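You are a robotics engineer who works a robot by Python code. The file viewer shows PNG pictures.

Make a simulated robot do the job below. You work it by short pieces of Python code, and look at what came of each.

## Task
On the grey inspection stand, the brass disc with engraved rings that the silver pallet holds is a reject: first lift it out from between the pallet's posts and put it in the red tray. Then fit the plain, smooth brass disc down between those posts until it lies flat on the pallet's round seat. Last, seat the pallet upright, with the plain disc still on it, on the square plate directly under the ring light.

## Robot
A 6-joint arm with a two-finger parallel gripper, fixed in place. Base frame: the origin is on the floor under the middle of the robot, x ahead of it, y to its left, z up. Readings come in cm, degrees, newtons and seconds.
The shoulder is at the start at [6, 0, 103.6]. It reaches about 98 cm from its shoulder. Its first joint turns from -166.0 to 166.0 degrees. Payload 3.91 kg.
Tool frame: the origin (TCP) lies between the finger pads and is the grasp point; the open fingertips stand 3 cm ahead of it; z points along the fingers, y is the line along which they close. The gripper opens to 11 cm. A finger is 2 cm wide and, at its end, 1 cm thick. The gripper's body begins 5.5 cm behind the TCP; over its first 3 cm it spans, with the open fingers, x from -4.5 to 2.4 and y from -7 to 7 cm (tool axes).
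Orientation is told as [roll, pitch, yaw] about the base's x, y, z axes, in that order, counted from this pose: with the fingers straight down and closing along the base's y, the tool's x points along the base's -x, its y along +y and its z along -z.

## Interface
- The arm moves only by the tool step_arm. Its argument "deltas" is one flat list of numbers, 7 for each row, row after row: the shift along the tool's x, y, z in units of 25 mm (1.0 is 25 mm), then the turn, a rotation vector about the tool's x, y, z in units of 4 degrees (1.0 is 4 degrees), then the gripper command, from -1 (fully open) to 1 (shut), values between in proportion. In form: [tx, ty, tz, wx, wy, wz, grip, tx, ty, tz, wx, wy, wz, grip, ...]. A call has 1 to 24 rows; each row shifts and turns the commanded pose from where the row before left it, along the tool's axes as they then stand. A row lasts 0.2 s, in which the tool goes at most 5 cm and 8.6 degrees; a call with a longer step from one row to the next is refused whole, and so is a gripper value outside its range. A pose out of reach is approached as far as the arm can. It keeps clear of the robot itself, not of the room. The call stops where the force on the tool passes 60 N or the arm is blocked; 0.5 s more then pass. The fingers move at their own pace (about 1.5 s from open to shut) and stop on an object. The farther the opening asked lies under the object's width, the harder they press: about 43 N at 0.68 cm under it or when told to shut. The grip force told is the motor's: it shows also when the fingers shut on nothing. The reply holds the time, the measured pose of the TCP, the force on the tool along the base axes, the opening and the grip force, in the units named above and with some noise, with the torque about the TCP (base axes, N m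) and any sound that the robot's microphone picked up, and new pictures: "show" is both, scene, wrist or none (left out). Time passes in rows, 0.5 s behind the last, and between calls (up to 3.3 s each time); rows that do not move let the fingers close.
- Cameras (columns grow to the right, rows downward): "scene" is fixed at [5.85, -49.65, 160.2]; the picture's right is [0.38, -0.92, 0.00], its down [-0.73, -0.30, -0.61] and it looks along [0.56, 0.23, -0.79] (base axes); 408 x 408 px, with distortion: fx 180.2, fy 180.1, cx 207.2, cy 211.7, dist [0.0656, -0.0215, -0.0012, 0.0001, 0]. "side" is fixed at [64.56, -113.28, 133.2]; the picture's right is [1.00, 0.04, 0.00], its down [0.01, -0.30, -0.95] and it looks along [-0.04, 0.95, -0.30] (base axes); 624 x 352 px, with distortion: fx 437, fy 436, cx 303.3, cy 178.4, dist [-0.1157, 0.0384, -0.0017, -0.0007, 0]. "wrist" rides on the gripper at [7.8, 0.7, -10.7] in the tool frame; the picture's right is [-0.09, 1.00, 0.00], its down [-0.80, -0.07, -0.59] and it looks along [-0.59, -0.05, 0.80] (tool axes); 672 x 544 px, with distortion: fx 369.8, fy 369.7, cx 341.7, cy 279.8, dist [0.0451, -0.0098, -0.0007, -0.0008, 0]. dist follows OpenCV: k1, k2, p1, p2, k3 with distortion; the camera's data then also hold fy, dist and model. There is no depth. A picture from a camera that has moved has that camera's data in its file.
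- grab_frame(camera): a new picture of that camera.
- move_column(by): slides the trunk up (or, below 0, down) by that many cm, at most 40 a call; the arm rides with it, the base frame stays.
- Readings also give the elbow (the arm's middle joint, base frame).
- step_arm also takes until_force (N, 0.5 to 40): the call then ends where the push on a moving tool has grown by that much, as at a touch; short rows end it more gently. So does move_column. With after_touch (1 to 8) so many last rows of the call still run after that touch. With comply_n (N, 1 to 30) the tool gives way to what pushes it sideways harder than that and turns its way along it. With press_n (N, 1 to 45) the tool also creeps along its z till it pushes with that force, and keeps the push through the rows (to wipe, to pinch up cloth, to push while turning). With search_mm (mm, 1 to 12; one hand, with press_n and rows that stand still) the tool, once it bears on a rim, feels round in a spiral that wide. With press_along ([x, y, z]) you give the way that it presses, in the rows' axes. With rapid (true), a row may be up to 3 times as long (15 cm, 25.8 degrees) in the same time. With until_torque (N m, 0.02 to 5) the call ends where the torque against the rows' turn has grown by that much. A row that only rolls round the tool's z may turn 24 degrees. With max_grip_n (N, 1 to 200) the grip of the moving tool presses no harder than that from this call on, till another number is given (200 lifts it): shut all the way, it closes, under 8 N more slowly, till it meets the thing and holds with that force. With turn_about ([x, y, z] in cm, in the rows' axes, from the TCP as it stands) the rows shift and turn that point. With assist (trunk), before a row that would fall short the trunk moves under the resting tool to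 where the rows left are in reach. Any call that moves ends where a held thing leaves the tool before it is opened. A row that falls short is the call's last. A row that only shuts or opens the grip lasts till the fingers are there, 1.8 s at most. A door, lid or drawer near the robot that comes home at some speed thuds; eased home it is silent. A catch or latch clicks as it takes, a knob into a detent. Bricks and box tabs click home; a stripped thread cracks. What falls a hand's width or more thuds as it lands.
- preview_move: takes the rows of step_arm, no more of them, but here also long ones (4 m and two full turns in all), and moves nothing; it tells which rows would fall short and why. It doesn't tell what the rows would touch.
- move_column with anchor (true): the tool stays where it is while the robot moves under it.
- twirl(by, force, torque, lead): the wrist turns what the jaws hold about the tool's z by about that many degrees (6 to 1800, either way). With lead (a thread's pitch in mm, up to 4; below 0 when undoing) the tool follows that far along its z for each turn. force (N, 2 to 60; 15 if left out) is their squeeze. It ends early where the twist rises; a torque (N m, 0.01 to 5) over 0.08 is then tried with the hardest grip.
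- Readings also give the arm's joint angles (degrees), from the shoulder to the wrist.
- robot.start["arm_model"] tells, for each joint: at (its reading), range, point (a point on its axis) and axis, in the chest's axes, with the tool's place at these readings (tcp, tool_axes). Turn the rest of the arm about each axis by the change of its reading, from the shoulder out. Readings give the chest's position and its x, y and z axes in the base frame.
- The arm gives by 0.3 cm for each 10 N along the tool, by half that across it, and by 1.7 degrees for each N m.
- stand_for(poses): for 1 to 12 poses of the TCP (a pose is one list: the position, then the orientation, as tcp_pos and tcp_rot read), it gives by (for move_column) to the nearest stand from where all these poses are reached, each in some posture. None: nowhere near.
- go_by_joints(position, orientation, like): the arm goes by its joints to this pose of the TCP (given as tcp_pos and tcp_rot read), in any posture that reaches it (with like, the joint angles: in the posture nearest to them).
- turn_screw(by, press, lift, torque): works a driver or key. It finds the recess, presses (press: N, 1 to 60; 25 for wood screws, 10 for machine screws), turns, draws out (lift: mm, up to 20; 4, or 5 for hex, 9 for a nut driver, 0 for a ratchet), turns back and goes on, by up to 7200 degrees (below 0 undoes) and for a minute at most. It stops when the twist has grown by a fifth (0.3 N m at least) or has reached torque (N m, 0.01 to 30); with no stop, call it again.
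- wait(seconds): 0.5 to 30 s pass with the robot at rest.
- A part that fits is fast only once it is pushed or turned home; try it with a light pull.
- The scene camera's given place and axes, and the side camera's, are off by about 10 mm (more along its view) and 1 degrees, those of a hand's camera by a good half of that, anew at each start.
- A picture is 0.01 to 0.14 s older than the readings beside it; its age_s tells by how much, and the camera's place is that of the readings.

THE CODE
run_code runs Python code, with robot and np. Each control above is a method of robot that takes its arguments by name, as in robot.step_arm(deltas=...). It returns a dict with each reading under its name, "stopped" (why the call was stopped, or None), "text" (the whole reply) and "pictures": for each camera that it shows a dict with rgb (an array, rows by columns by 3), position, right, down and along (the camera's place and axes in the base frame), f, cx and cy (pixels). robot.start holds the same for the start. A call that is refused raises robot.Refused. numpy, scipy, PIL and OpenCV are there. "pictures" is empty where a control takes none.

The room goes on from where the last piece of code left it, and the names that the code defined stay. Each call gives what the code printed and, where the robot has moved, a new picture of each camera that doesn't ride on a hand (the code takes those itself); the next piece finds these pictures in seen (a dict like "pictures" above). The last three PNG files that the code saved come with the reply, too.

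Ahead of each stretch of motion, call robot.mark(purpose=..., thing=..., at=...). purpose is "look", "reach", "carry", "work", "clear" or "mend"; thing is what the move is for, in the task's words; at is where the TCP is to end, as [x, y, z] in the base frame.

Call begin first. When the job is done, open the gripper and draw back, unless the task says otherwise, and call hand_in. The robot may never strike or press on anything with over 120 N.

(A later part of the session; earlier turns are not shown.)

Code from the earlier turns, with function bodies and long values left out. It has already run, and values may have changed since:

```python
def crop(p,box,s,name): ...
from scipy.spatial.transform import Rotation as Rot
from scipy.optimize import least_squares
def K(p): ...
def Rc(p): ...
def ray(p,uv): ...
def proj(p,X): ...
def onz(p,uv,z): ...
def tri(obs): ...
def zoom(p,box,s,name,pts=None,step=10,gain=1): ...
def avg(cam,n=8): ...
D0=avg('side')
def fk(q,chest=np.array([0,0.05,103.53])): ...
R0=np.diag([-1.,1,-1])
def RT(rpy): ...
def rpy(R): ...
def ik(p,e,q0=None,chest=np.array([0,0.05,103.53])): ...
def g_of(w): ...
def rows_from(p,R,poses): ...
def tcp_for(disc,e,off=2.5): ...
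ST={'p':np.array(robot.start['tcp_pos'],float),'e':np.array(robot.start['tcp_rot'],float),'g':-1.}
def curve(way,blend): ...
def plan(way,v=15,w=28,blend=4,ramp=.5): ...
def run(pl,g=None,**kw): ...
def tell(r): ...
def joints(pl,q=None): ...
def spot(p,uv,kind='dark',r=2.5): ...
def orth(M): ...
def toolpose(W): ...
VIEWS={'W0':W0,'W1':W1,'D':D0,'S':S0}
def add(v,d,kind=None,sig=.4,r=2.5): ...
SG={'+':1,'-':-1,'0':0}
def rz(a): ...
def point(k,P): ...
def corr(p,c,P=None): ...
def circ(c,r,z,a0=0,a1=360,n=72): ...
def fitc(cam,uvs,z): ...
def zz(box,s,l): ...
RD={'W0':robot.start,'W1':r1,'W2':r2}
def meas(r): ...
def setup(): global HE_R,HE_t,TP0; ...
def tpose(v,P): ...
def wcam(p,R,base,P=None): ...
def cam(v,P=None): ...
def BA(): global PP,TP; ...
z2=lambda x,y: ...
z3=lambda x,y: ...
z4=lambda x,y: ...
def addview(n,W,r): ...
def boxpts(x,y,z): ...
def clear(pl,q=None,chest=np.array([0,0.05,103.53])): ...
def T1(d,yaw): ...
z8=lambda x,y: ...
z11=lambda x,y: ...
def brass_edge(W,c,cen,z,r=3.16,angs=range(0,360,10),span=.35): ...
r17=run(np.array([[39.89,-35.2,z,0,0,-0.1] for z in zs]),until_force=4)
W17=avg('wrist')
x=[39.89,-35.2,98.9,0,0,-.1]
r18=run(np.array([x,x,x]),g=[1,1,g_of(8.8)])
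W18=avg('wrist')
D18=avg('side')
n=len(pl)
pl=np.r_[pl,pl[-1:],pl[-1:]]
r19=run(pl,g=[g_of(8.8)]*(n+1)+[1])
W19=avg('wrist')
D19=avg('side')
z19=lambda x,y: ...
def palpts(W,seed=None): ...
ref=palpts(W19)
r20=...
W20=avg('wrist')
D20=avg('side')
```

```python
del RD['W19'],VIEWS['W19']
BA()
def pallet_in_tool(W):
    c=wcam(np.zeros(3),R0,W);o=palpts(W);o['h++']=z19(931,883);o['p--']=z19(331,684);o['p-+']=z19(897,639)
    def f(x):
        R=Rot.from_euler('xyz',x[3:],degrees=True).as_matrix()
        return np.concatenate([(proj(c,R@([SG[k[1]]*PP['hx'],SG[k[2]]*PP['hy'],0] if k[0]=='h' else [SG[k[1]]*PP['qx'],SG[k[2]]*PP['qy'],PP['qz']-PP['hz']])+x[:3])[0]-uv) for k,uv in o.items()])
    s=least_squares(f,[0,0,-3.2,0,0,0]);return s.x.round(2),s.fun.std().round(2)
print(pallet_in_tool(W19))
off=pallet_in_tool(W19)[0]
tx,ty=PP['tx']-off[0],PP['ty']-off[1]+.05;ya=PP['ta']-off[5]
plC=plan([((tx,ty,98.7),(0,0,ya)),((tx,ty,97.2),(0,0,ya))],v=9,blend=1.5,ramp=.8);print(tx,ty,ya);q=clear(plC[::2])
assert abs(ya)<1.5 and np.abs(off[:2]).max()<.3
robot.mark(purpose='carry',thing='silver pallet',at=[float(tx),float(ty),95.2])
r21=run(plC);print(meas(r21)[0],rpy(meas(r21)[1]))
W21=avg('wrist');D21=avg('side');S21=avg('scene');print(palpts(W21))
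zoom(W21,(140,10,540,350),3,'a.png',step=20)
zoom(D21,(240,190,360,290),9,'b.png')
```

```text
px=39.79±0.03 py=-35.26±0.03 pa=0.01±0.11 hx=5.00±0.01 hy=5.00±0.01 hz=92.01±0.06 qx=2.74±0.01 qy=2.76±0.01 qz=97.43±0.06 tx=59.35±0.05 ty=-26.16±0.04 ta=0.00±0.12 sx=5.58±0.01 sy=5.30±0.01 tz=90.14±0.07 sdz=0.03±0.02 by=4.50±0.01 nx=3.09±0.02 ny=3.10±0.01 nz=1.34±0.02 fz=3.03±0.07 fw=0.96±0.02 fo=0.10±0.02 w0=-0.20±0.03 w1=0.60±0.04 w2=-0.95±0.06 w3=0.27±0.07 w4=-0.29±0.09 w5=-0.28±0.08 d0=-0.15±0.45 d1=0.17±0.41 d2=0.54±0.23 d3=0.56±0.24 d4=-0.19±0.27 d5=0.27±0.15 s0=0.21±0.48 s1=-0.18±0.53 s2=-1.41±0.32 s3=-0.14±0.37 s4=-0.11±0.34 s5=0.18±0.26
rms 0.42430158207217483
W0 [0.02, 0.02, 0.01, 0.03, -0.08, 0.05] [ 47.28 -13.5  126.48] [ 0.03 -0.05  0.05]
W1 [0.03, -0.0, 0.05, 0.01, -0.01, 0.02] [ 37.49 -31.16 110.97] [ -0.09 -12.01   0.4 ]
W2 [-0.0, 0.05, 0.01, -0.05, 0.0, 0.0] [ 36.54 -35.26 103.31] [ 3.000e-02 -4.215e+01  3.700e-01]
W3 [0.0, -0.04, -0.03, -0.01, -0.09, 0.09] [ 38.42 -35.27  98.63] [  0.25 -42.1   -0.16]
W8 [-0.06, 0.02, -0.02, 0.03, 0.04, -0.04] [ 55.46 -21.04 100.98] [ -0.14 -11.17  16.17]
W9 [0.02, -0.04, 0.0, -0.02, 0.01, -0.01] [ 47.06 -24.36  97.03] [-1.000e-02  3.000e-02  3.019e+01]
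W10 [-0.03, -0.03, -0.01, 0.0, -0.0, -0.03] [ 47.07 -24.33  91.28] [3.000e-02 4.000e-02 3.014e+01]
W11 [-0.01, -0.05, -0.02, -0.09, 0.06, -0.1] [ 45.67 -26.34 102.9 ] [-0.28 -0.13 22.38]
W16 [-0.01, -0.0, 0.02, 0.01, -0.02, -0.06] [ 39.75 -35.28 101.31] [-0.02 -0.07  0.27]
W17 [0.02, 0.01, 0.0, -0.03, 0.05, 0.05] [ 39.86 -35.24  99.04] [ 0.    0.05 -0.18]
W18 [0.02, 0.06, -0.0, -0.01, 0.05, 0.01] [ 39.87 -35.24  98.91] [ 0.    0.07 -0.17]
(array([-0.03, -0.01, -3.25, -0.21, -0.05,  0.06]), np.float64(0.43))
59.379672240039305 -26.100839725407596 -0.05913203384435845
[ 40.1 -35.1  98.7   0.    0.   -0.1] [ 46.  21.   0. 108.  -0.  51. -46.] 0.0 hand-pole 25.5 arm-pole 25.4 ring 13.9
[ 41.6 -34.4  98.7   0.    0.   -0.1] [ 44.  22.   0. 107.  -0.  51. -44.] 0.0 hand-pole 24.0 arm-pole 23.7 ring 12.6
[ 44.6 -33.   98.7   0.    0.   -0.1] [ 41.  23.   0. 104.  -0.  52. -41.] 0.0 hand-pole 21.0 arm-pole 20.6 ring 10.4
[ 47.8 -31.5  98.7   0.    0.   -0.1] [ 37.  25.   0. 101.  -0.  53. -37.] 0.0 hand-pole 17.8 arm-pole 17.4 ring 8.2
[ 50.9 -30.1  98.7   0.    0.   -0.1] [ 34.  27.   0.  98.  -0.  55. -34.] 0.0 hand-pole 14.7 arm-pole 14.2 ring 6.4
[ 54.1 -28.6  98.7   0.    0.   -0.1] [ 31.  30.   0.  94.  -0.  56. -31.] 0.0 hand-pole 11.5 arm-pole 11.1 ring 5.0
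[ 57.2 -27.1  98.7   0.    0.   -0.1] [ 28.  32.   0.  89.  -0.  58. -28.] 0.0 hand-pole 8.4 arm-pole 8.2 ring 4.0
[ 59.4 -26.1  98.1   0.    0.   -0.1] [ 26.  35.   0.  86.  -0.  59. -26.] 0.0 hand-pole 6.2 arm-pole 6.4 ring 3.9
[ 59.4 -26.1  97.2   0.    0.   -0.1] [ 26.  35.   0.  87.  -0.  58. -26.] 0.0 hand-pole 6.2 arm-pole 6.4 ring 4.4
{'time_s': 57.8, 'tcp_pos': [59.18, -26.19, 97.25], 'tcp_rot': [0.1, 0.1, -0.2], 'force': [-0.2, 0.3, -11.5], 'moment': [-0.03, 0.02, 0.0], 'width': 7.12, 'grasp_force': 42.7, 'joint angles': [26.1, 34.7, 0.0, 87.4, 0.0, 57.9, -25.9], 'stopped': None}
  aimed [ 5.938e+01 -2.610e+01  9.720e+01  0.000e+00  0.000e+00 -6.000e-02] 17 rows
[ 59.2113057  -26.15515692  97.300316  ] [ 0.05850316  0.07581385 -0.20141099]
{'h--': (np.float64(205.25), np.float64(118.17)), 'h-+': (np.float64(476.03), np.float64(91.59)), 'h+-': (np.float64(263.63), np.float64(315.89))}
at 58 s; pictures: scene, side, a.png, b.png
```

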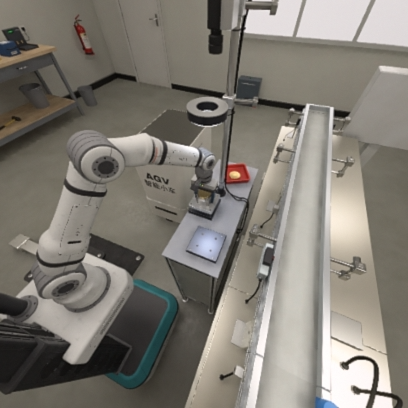

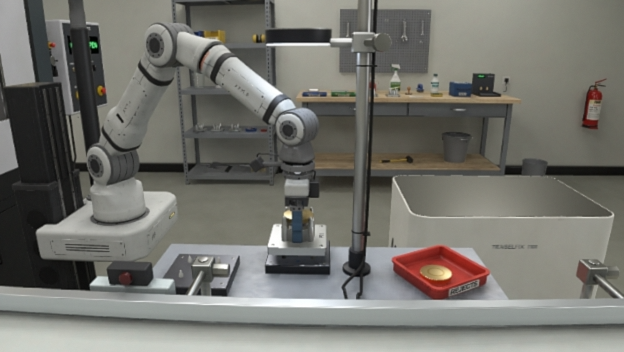

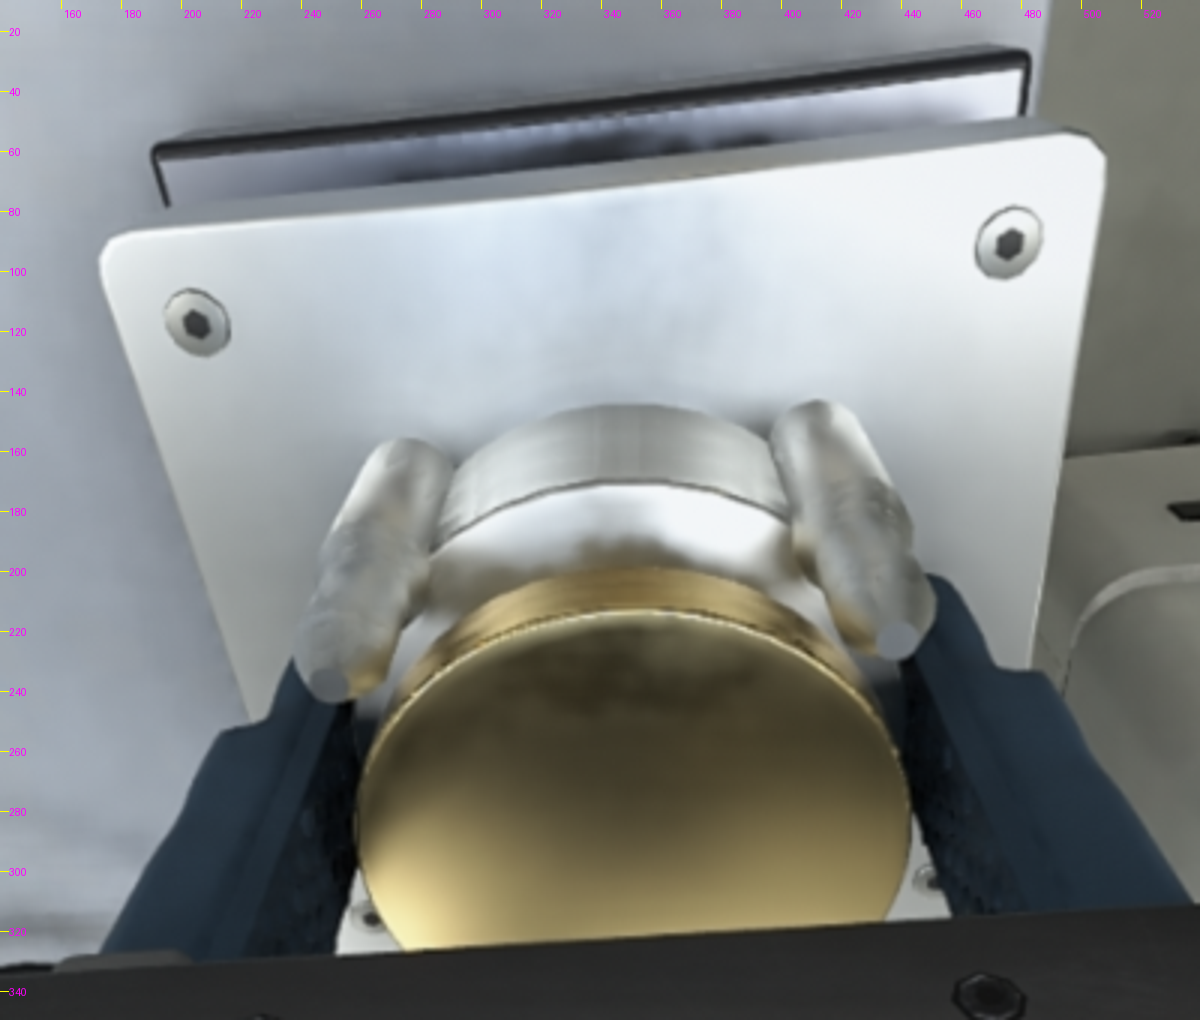

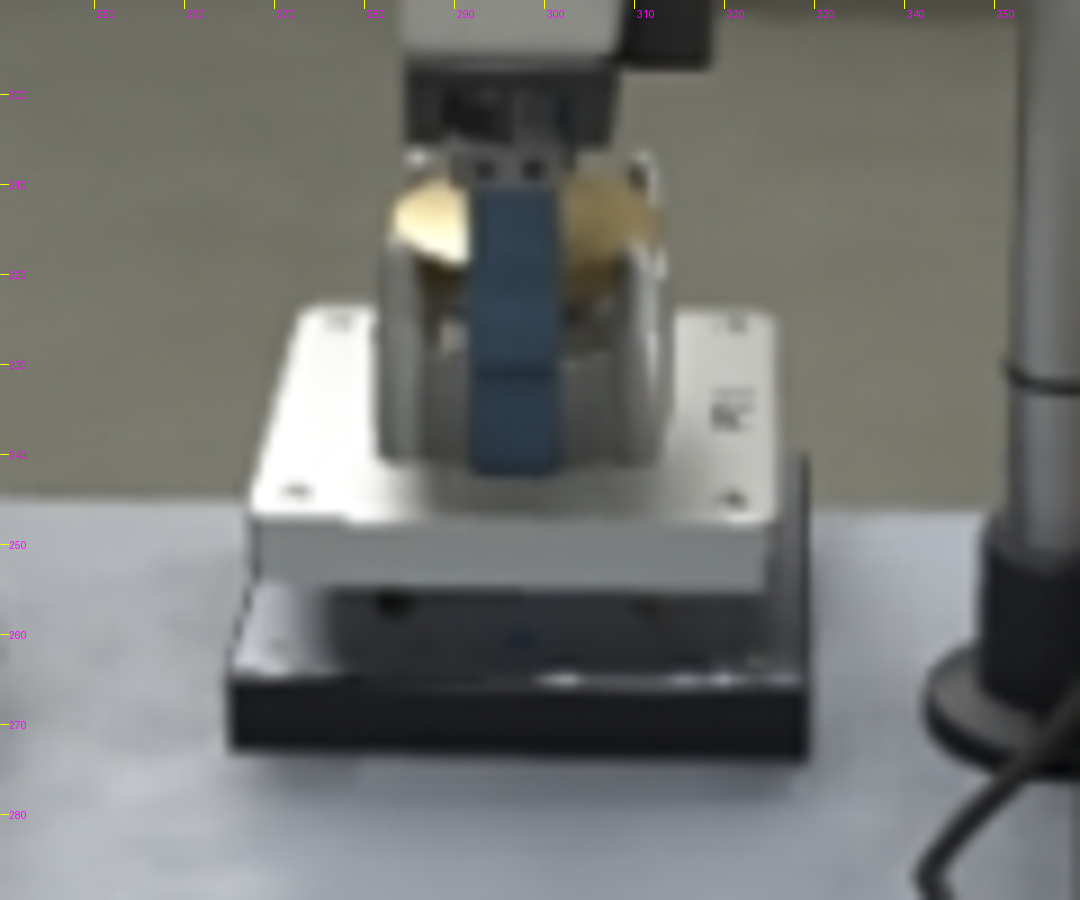

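```python
c21=wcam(*meas(r21),W21);c8=cam('W8');cD=cam('D')
for a,b in [((185,96),(157,158)),((950,264),(1024,68))]:
    print(onz(c8,z8(*a),90.14).round(2),onz(c21,z19(*b),90.14).round(2))
zD=lambda x,y:zz((240,190),9,[(x,y)])[0]
X=np.array([onz(cD,spot(D21,zD(*u),'dark',2),97.3-3.25) for u in [(295,491),(731,498),(339,321),(731,325)]]);print(X.round(2),X.mean(0))
print(toolpose(W21)[0],PP['tx'],PP['ty'])
zoom(W21,(180,20,500,90),4,'a.png',step=20)
```

```text
[ 52.76 -32.33  90.14] [ 52.69 -32.46  90.14]
[ 52.73 -19.92  90.14] [ 52.73 -20.05  90.14]
[[ 54.26 -31.07  94.05]
 [ 64.23 -31.19  94.05]
 [ 53.63 -17.5   94.05]
 [ 64.09 -18.66  94.05]] [ 59.05494045 -24.60595497  94.05      ]
[ 59.19975558 -26.05566958  97.21962799] 59.349672240039304 -26.160839725407598
at 58 s; pictures: a.png
```

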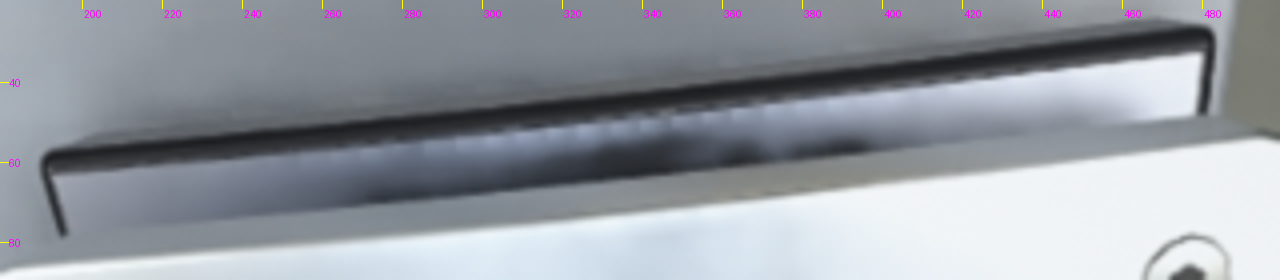

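```python
x2,y2=ST['p'][0]+.13,ST['p'][1]-.09
robot.mark(purpose='carry',thing='silver pallet',at=[59.38,-26.15,95.2])
zs=np.r_[97.05,96.8,96.55,96.3,96.05,95.8,np.arange(95.6,94.4,-.12)]
r22=run(np.array([[x2,y2,z,0,0,ya] for z in zs]),until_force=16)
print(meas(r22)[0],r22['text'])
W22=avg('wrist');D22=avg('side');print(palpts(W22))
zoom(W22,(140,10,540,350),3,'a.png',step=20)
zoom(D22,(240,190,360,290),9,'b.png')
```

```text
{'time_s': 61.1, 'tcp_pos': [59.47, -26.29, 95.29], 'tcp_rot': [0.1, 0.0, -0.1], 'force': [-1.3, 0.6, 1.4], 'moment': [-0.78, 0.07, -0.08], 'width': 7.14, 'grasp_force': 43.0, 'joint angles': [26.2, 36.6, 0.0, 87.8, 0.0, 55.6, -26.1], 'stopped': None}
  aimed [ 5.951e+01 -2.619e+01  9.452e+01  0.000e+00  0.000e+00 -6.000e-02] 16 rows
[ 59.5086291  -26.25796896  95.30708094] time_s: 61.1
tcp_pos: [59.47, -26.29, 95.29]
tcp_rot: [0.1, 0.0, -0.1]
force: [-1.3, 0.6, 1.4]
moment: [-0.78, 0.07, -0.08]
width: 7.14
grasp_force: 43.0
joint angles: [26.2, 36.6, 0.0, 87.8, 0.0, 55.6, -26.1]
elbow: [30.17, -12.01, 133.46]
joints allow a turn about the tool's z of: [190.0, -140.0]
trunk travel left (down, up): [-46.2, 14.8]
chest position: [0.13, 0.07, 103.73]
chest axes: [[1.0, 0.0, -0.0001], [0.0, 1.0, -0.0001], [0.0001, 0.0001, 1.0]]
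{'h--': (np.float64(205.17), np.float64(118.2)), 'h-+': (np.float64(476.08), np.float64(91.55)), 'h+-': (np.float64(263.58), np.float64(315.91))}
at 61 s; pictures: scene, side, a.png, b.png
```

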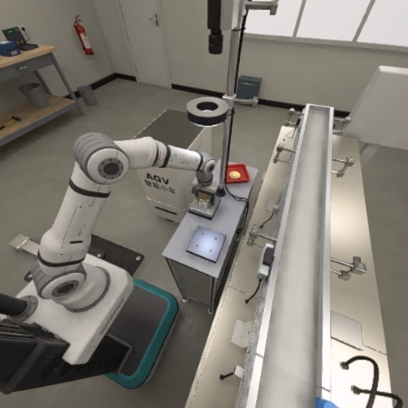

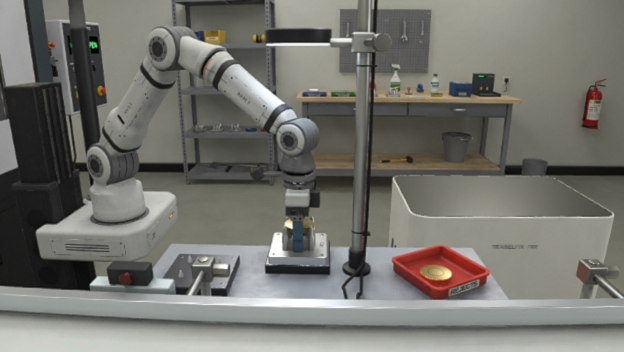

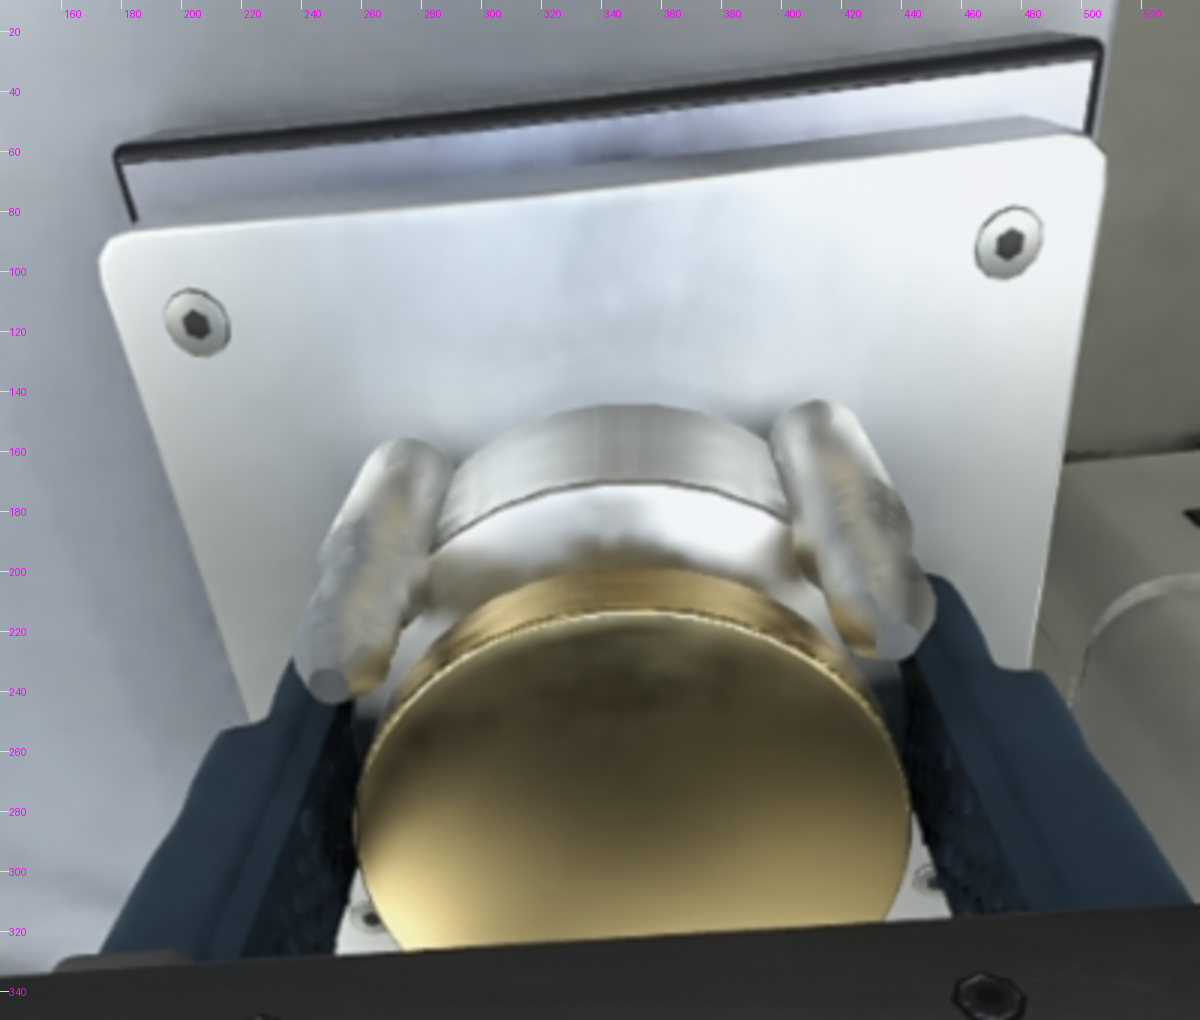

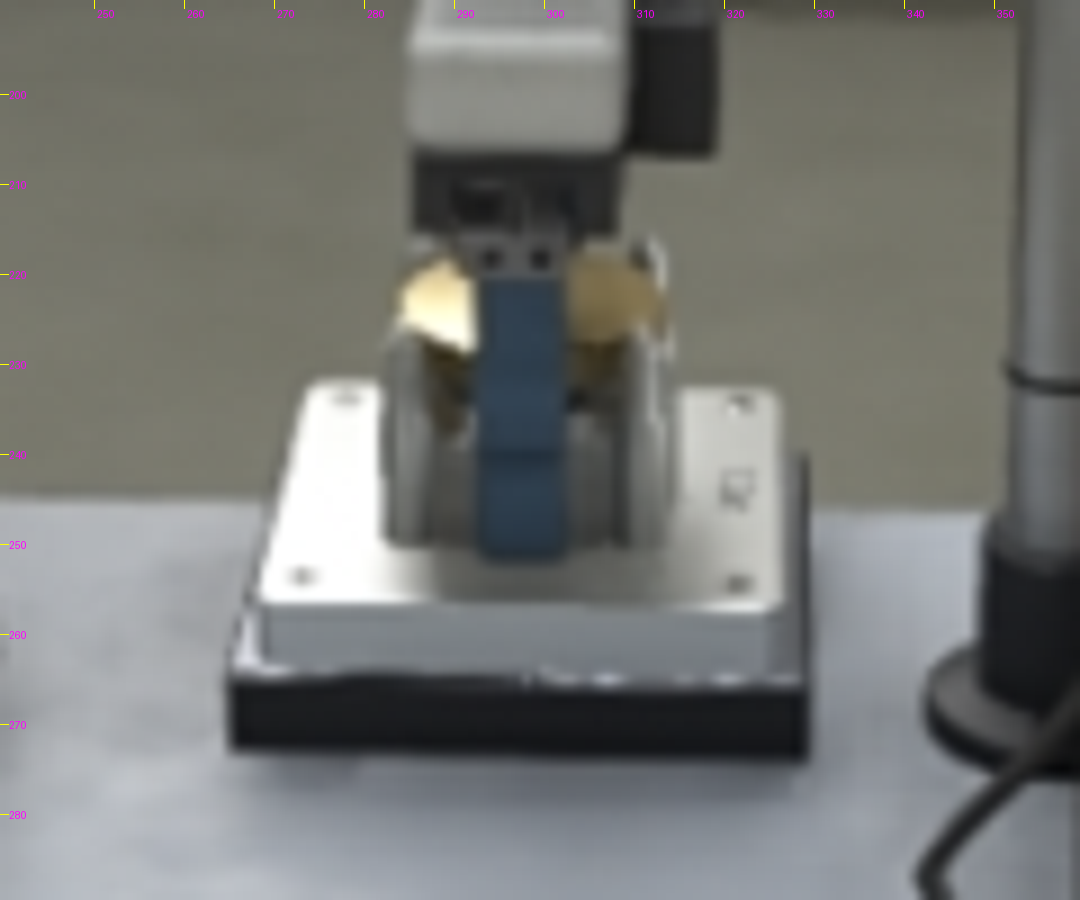

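```python
robot.mark(purpose='clear',thing='silver pallet',at=[45,-26.2,105])
x=[x2-.05,y2,95.2,0,0,ya]
r23=run(np.array([x,x]),g=-1);print(r23['text'])
W23=avg('wrist');D23=avg('side')
o=palpts(W23);print(o)
zoom(W23,(140,10,540,350),3,'a.png',step=20,pts=list(o.values()))
zoom(D23,(240,190,360,290),9,'b.png')
```

```text
{'time_s': 62.7, 'tcp_pos': [59.42, -26.34, 95.31], 'tcp_rot': [0.1, 0.0, -0.2], 'force': [0.0, 0.2, -0.6], 'moment': [0.02, 0.03, 0.0], 'width': 11.0, 'grasp_force': 0.1, 'joint angles': [26.3, 36.5, 0.0, 87.8, 0.0, 55.6, -26.0], 'stopped': None}
  aimed [ 5.946e+01 -2.619e+01  9.520e+01  0.000e+00  0.000e+00 -6.000e-02] 2 rows
time_s: 62.7
tcp_pos: [59.42, -26.34, 95.31]
tcp_rot: [0.1, 0.0, -0.2]
force: [0.0, 0.2, -0.6]
moment: [0.02, 0.03, 0.0]
width: 11.0
grasp_force: 0.1
joint angles: [26.3, 36.5, 0.0, 87.8, 0.0, 55.6, -26.0]
elbow: [30.17, -12.01, 133.46]
joints allow a turn about the tool's z of: [190.0, -140.0]
trunk travel left (down, up): [-46.2, 14.8]
chest position: [0.14, 0.06, 103.72]
chest axes: [[1.0, 0.0, -0.0002], [0.0, 1.0, 0.0], [0.0002, 0.0, 1.0]]
{'h--': (np.float64(207.0), np.float64(119.94)), 'h-+': (np.float64(476.51), np.float64(93.35)), 'h+-': (np.float64(264.7), np.float64(316.38))}
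at 63 s; pictures: scene, side, a.png, b.png
```

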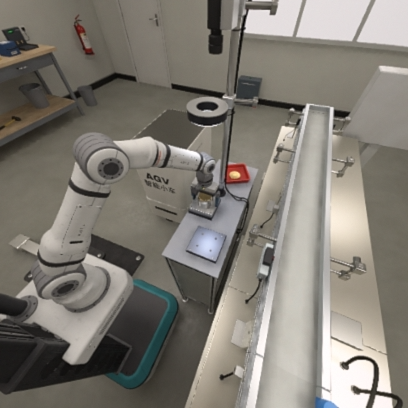

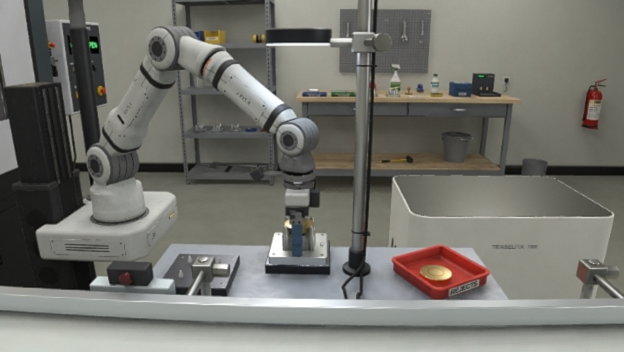

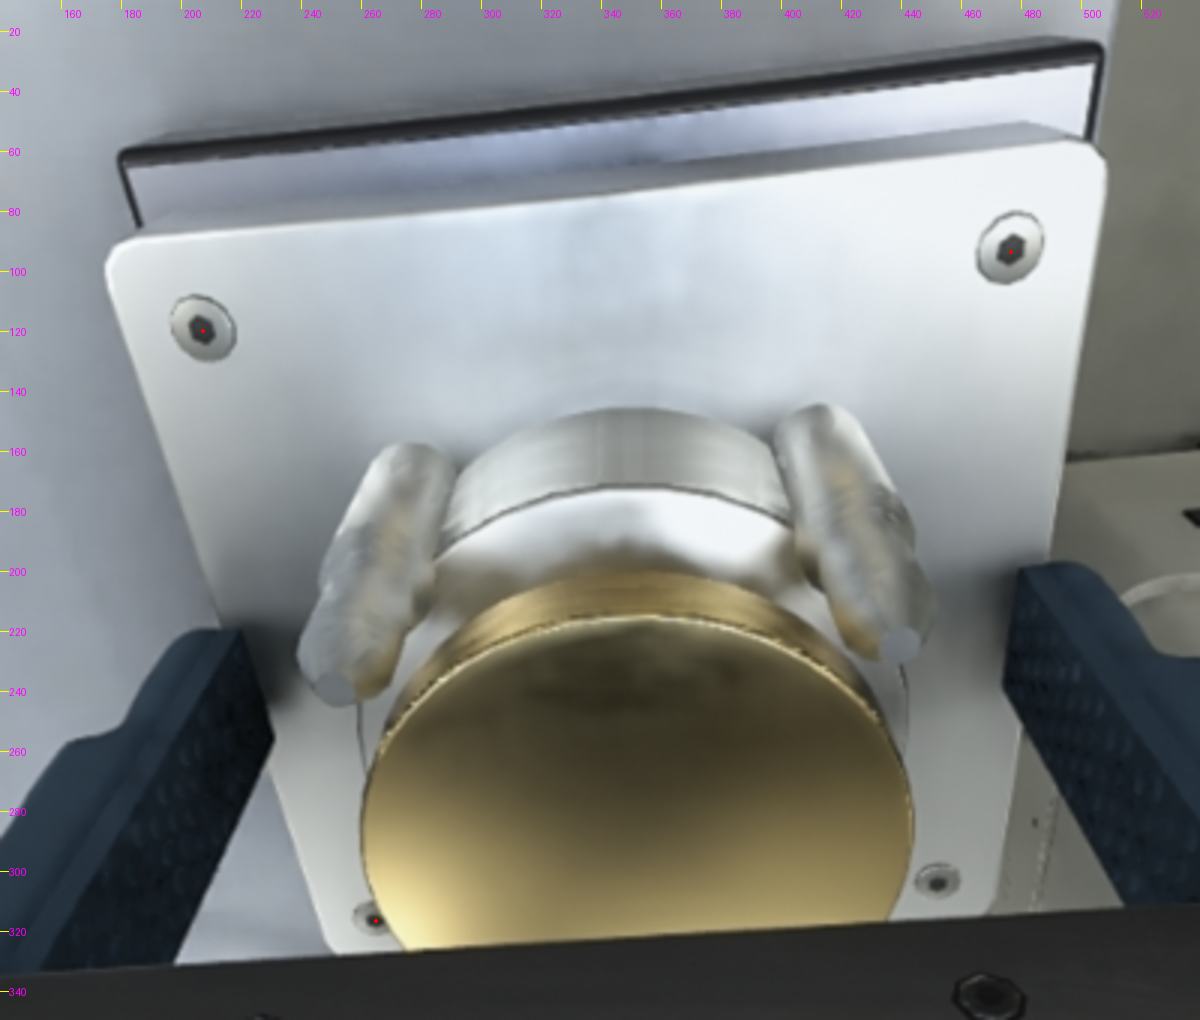

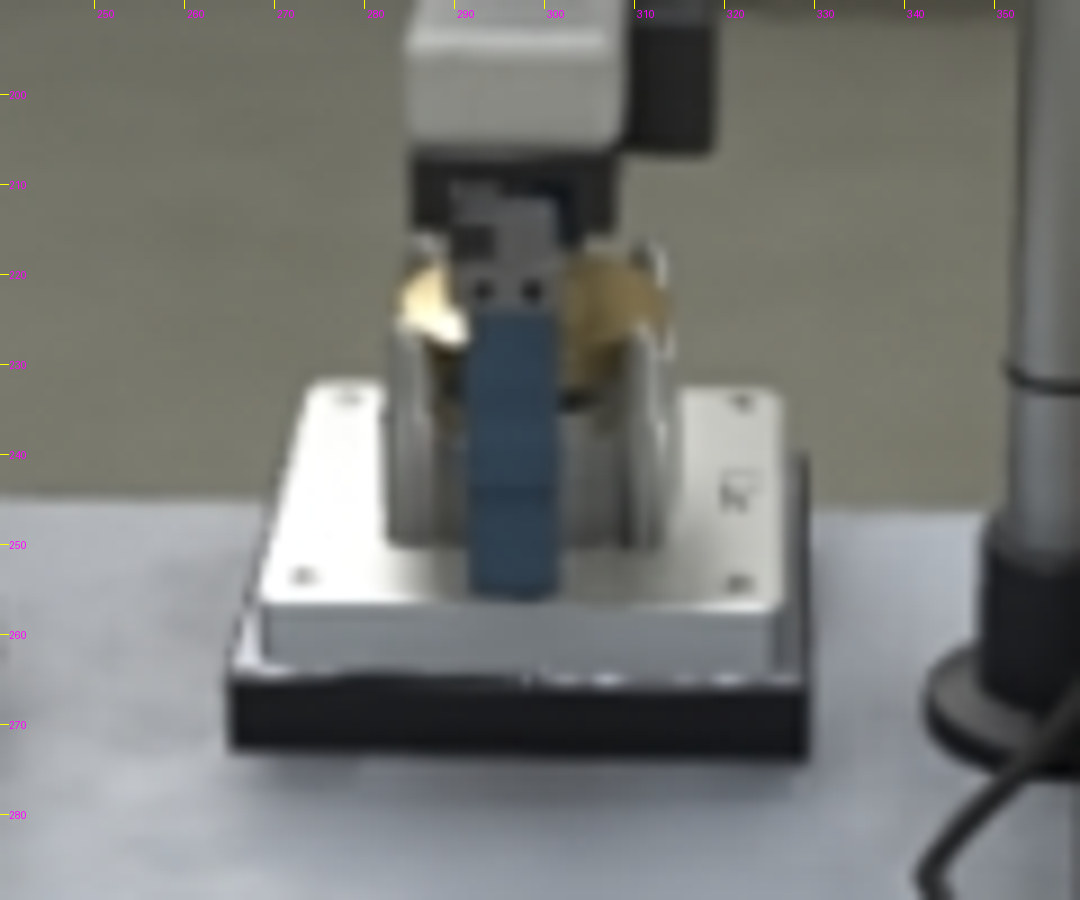

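```python
o['h++']=spot(W23,z19(937,883),'dark',3.5);o['p--']=z19(335,689);o['p-+']=z19(901,644)
c23=wcam(*meas(r23),W23)
def f(x):
    R=Rot.from_euler('xyz',x[3:],degrees=True).as_matrix()
    return np.concatenate([(proj(c23,R@([SG[k[1]]*PP['hx'],SG[k[2]]*PP['hy'],0] if k[0]=='h' else [SG[k[1]]*PP['qx'],SG[k[2]]*PP['qy'],PP['qz']-PP['hz']])+x[:3])[0]-uv) for k,uv in o.items()])
print('pallet now',least_squares(f,[59.4,-26.2,92,0,0,0]).x.round(2),'plate',round(PP['tx'],2),round(PP['ty'],2),'old height',round(PP['hz'],2))
plD=plan([((59.2,-26.2,97.3),(0,0,0)),((51,-26.2,99.6),(0,0,0)),((42,-25,106),(0,0,0))],v=12,blend=[1.5,4])
q=clear(plD)
robot.mark(purpose='clear',thing='silver pallet',at=[42,-25,106])
r24=run(plD)
D24=avg('side');S24=avg('scene');W24=avg('wrist',4)
zoom(D24,(240,190,360,290),9,'a.png')
zoom(D24,(140,190,510,310),3,'b.png',step=20)
zoom(S24,(170,140,270,270),9,'c.png')
```

```text
pallet now [ 5.950e+01 -2.629e+01  9.211e+01 -3.000e-02 -1.200e-01 -2.000e-02] plate 59.35 -26.16 old height 92.01
[ 59.4 -26.2  95.6   0.    0.   -0. ] [ 26.  36.   0.  88.  -0.  56. -26.] 0.0 hand-pole 6.2 arm-pole 6.4 ring 5.2
[ 59.1 -26.2  96.9   0.    0.   -0. ] [ 26.  35.   0.  88.  -0.  57. -26.] 0.0 hand-pole 6.6 arm-pole 6.7 ring 4.6
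[ 57.2 -26.2  97.9   0.    0.    0. ] [ 27.  32.   0.  91.  -0.  57. -27.] 0.0 hand-pole 8.4 arm-pole 8.5 ring 4.6
[ 55.  -26.2  98.5   0.    0.    0. ] [ 28.  29.   0.  95.  -0.  56. -28.] 0.0 hand-pole 10.6 arm-pole 10.6 ring 5.0
[ 52.9 -26.2  99.2   0.    0.    0. ] [ 29.  26.   0.  98.  -0.  55. -29.] 0.0 hand-pole 12.7 arm-pole 12.7 ring 5.5
[ 50.8 -26.1 100.1   0.    0.    0. ] [ 30.  24.   0. 102.  -0.  55. -30.] 0.0 hand-pole 14.8 arm-pole 14.7 ring 5.9
[ 48.9 -25.9 101.2   0.    0.    0. ] [ 31.  21.   0. 104.  -0.  55. -31.] 0.0 hand-pole 16.7 arm-pole 16.7 ring 6.1
[ 47.  -25.7 102.4   0.    0.    0. ] [ 32.  18.   0. 107.  -0.  56. -32.] 0.0 hand-pole 18.6 arm-pole 18.5 ring 6.2
[ 45.2 -25.4 103.7   0.    0.    0. ] [ 33.  15.   0. 109.  -0.  57. -33.] 0.0 hand-pole 20.4 arm-pole 20.4 ring 6.3
[ 43.5 -25.2 105.    0.    0.    0. ] [ 34.  12.   0. 110.  -0.  58. -34.] 0.0 hand-pole 22.1 arm-pole 22.1 ring 6.8
[ 42.4 -25.  105.7   0.    0.    0. ] [ 35.  10.   0. 111.  -0.  59. -35.] 0.0 hand-pole 23.2 arm-pole 23.2 ring 7.2
[ 42. -25. 106.   0.   0.   0.] [ 35.   9.   0. 112.  -0.  59. -35.] 0.0 hand-pole 23.6 arm-pole 23.6 ring 7.4
{'time_s': 65.5, 'tcp_pos': [41.83, -25.03, 106.18], 'tcp_rot': [0.1, 0.0, -0.2], 'force': [0.0, 0.4, -0.2], 'moment': [0.01, 0.01, 0.02], 'width': 11.0, 'grasp_force': 0.0, 'joint angles': [34.9, 9.2, 0.0, 111.9, 0.0, 58.8, -34.7], 'stopped': None}
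  aimed [ 42. -25. 106.   0.   0.   0.] 12 rows
at 65 s; pictures: scene, side, a.png, b.png, c.png
```

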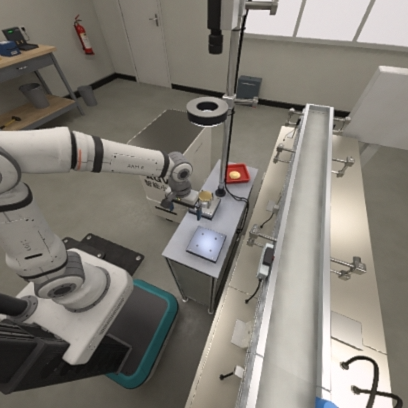

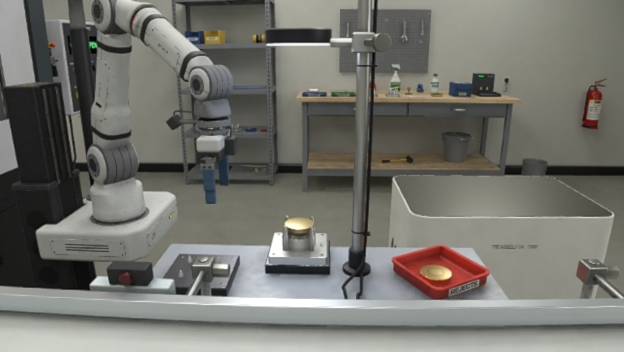

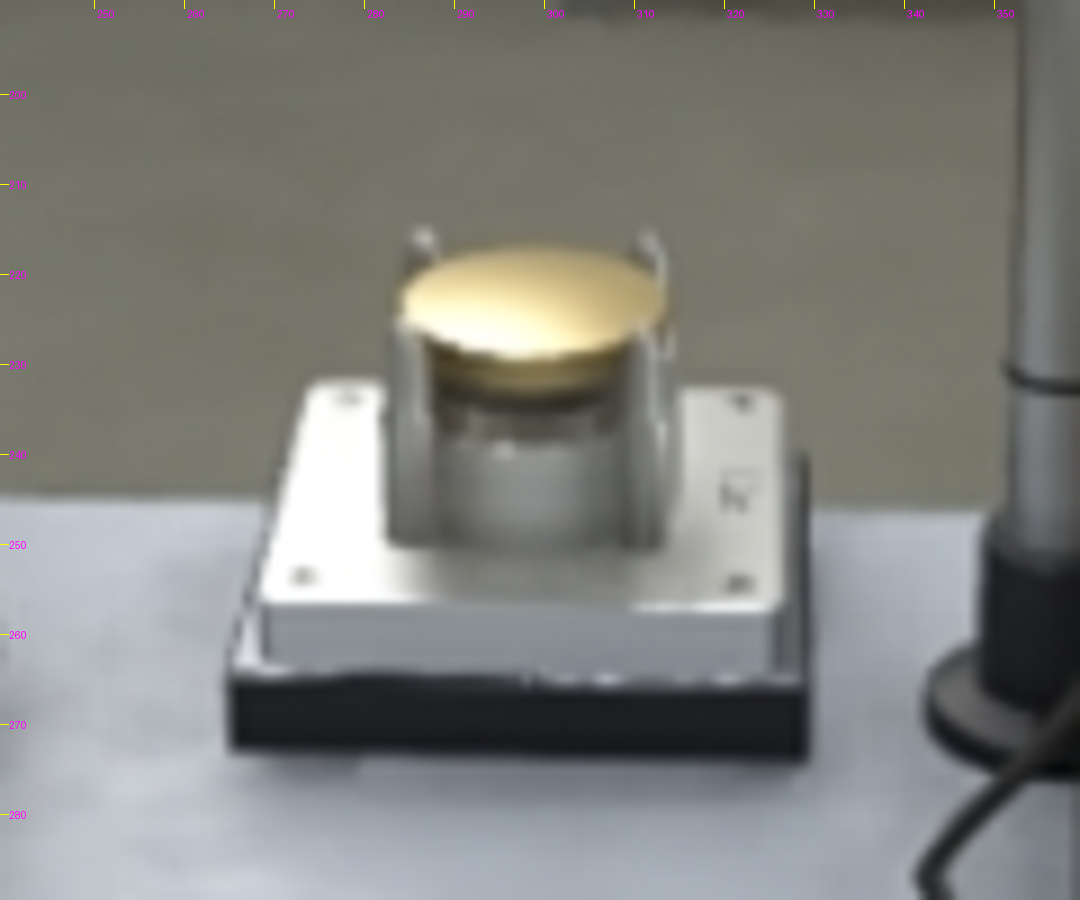

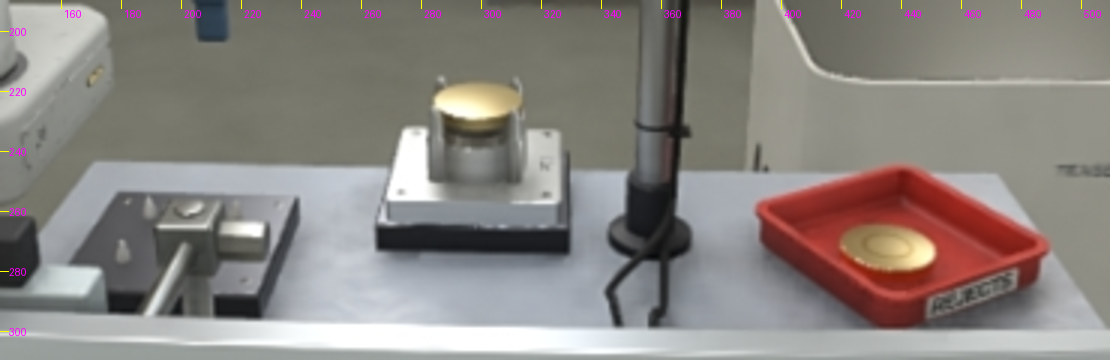

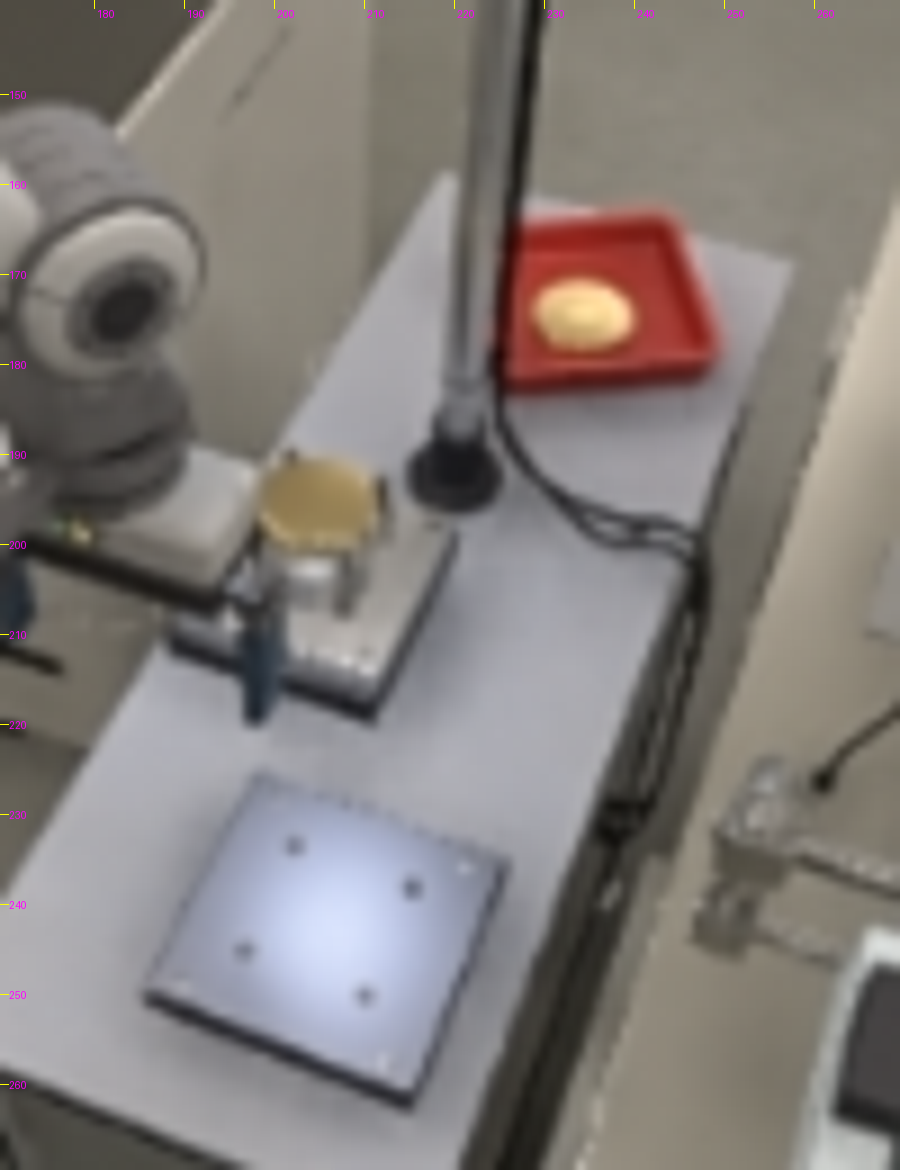

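Request:
hand_in()

```text
Handed in.
```

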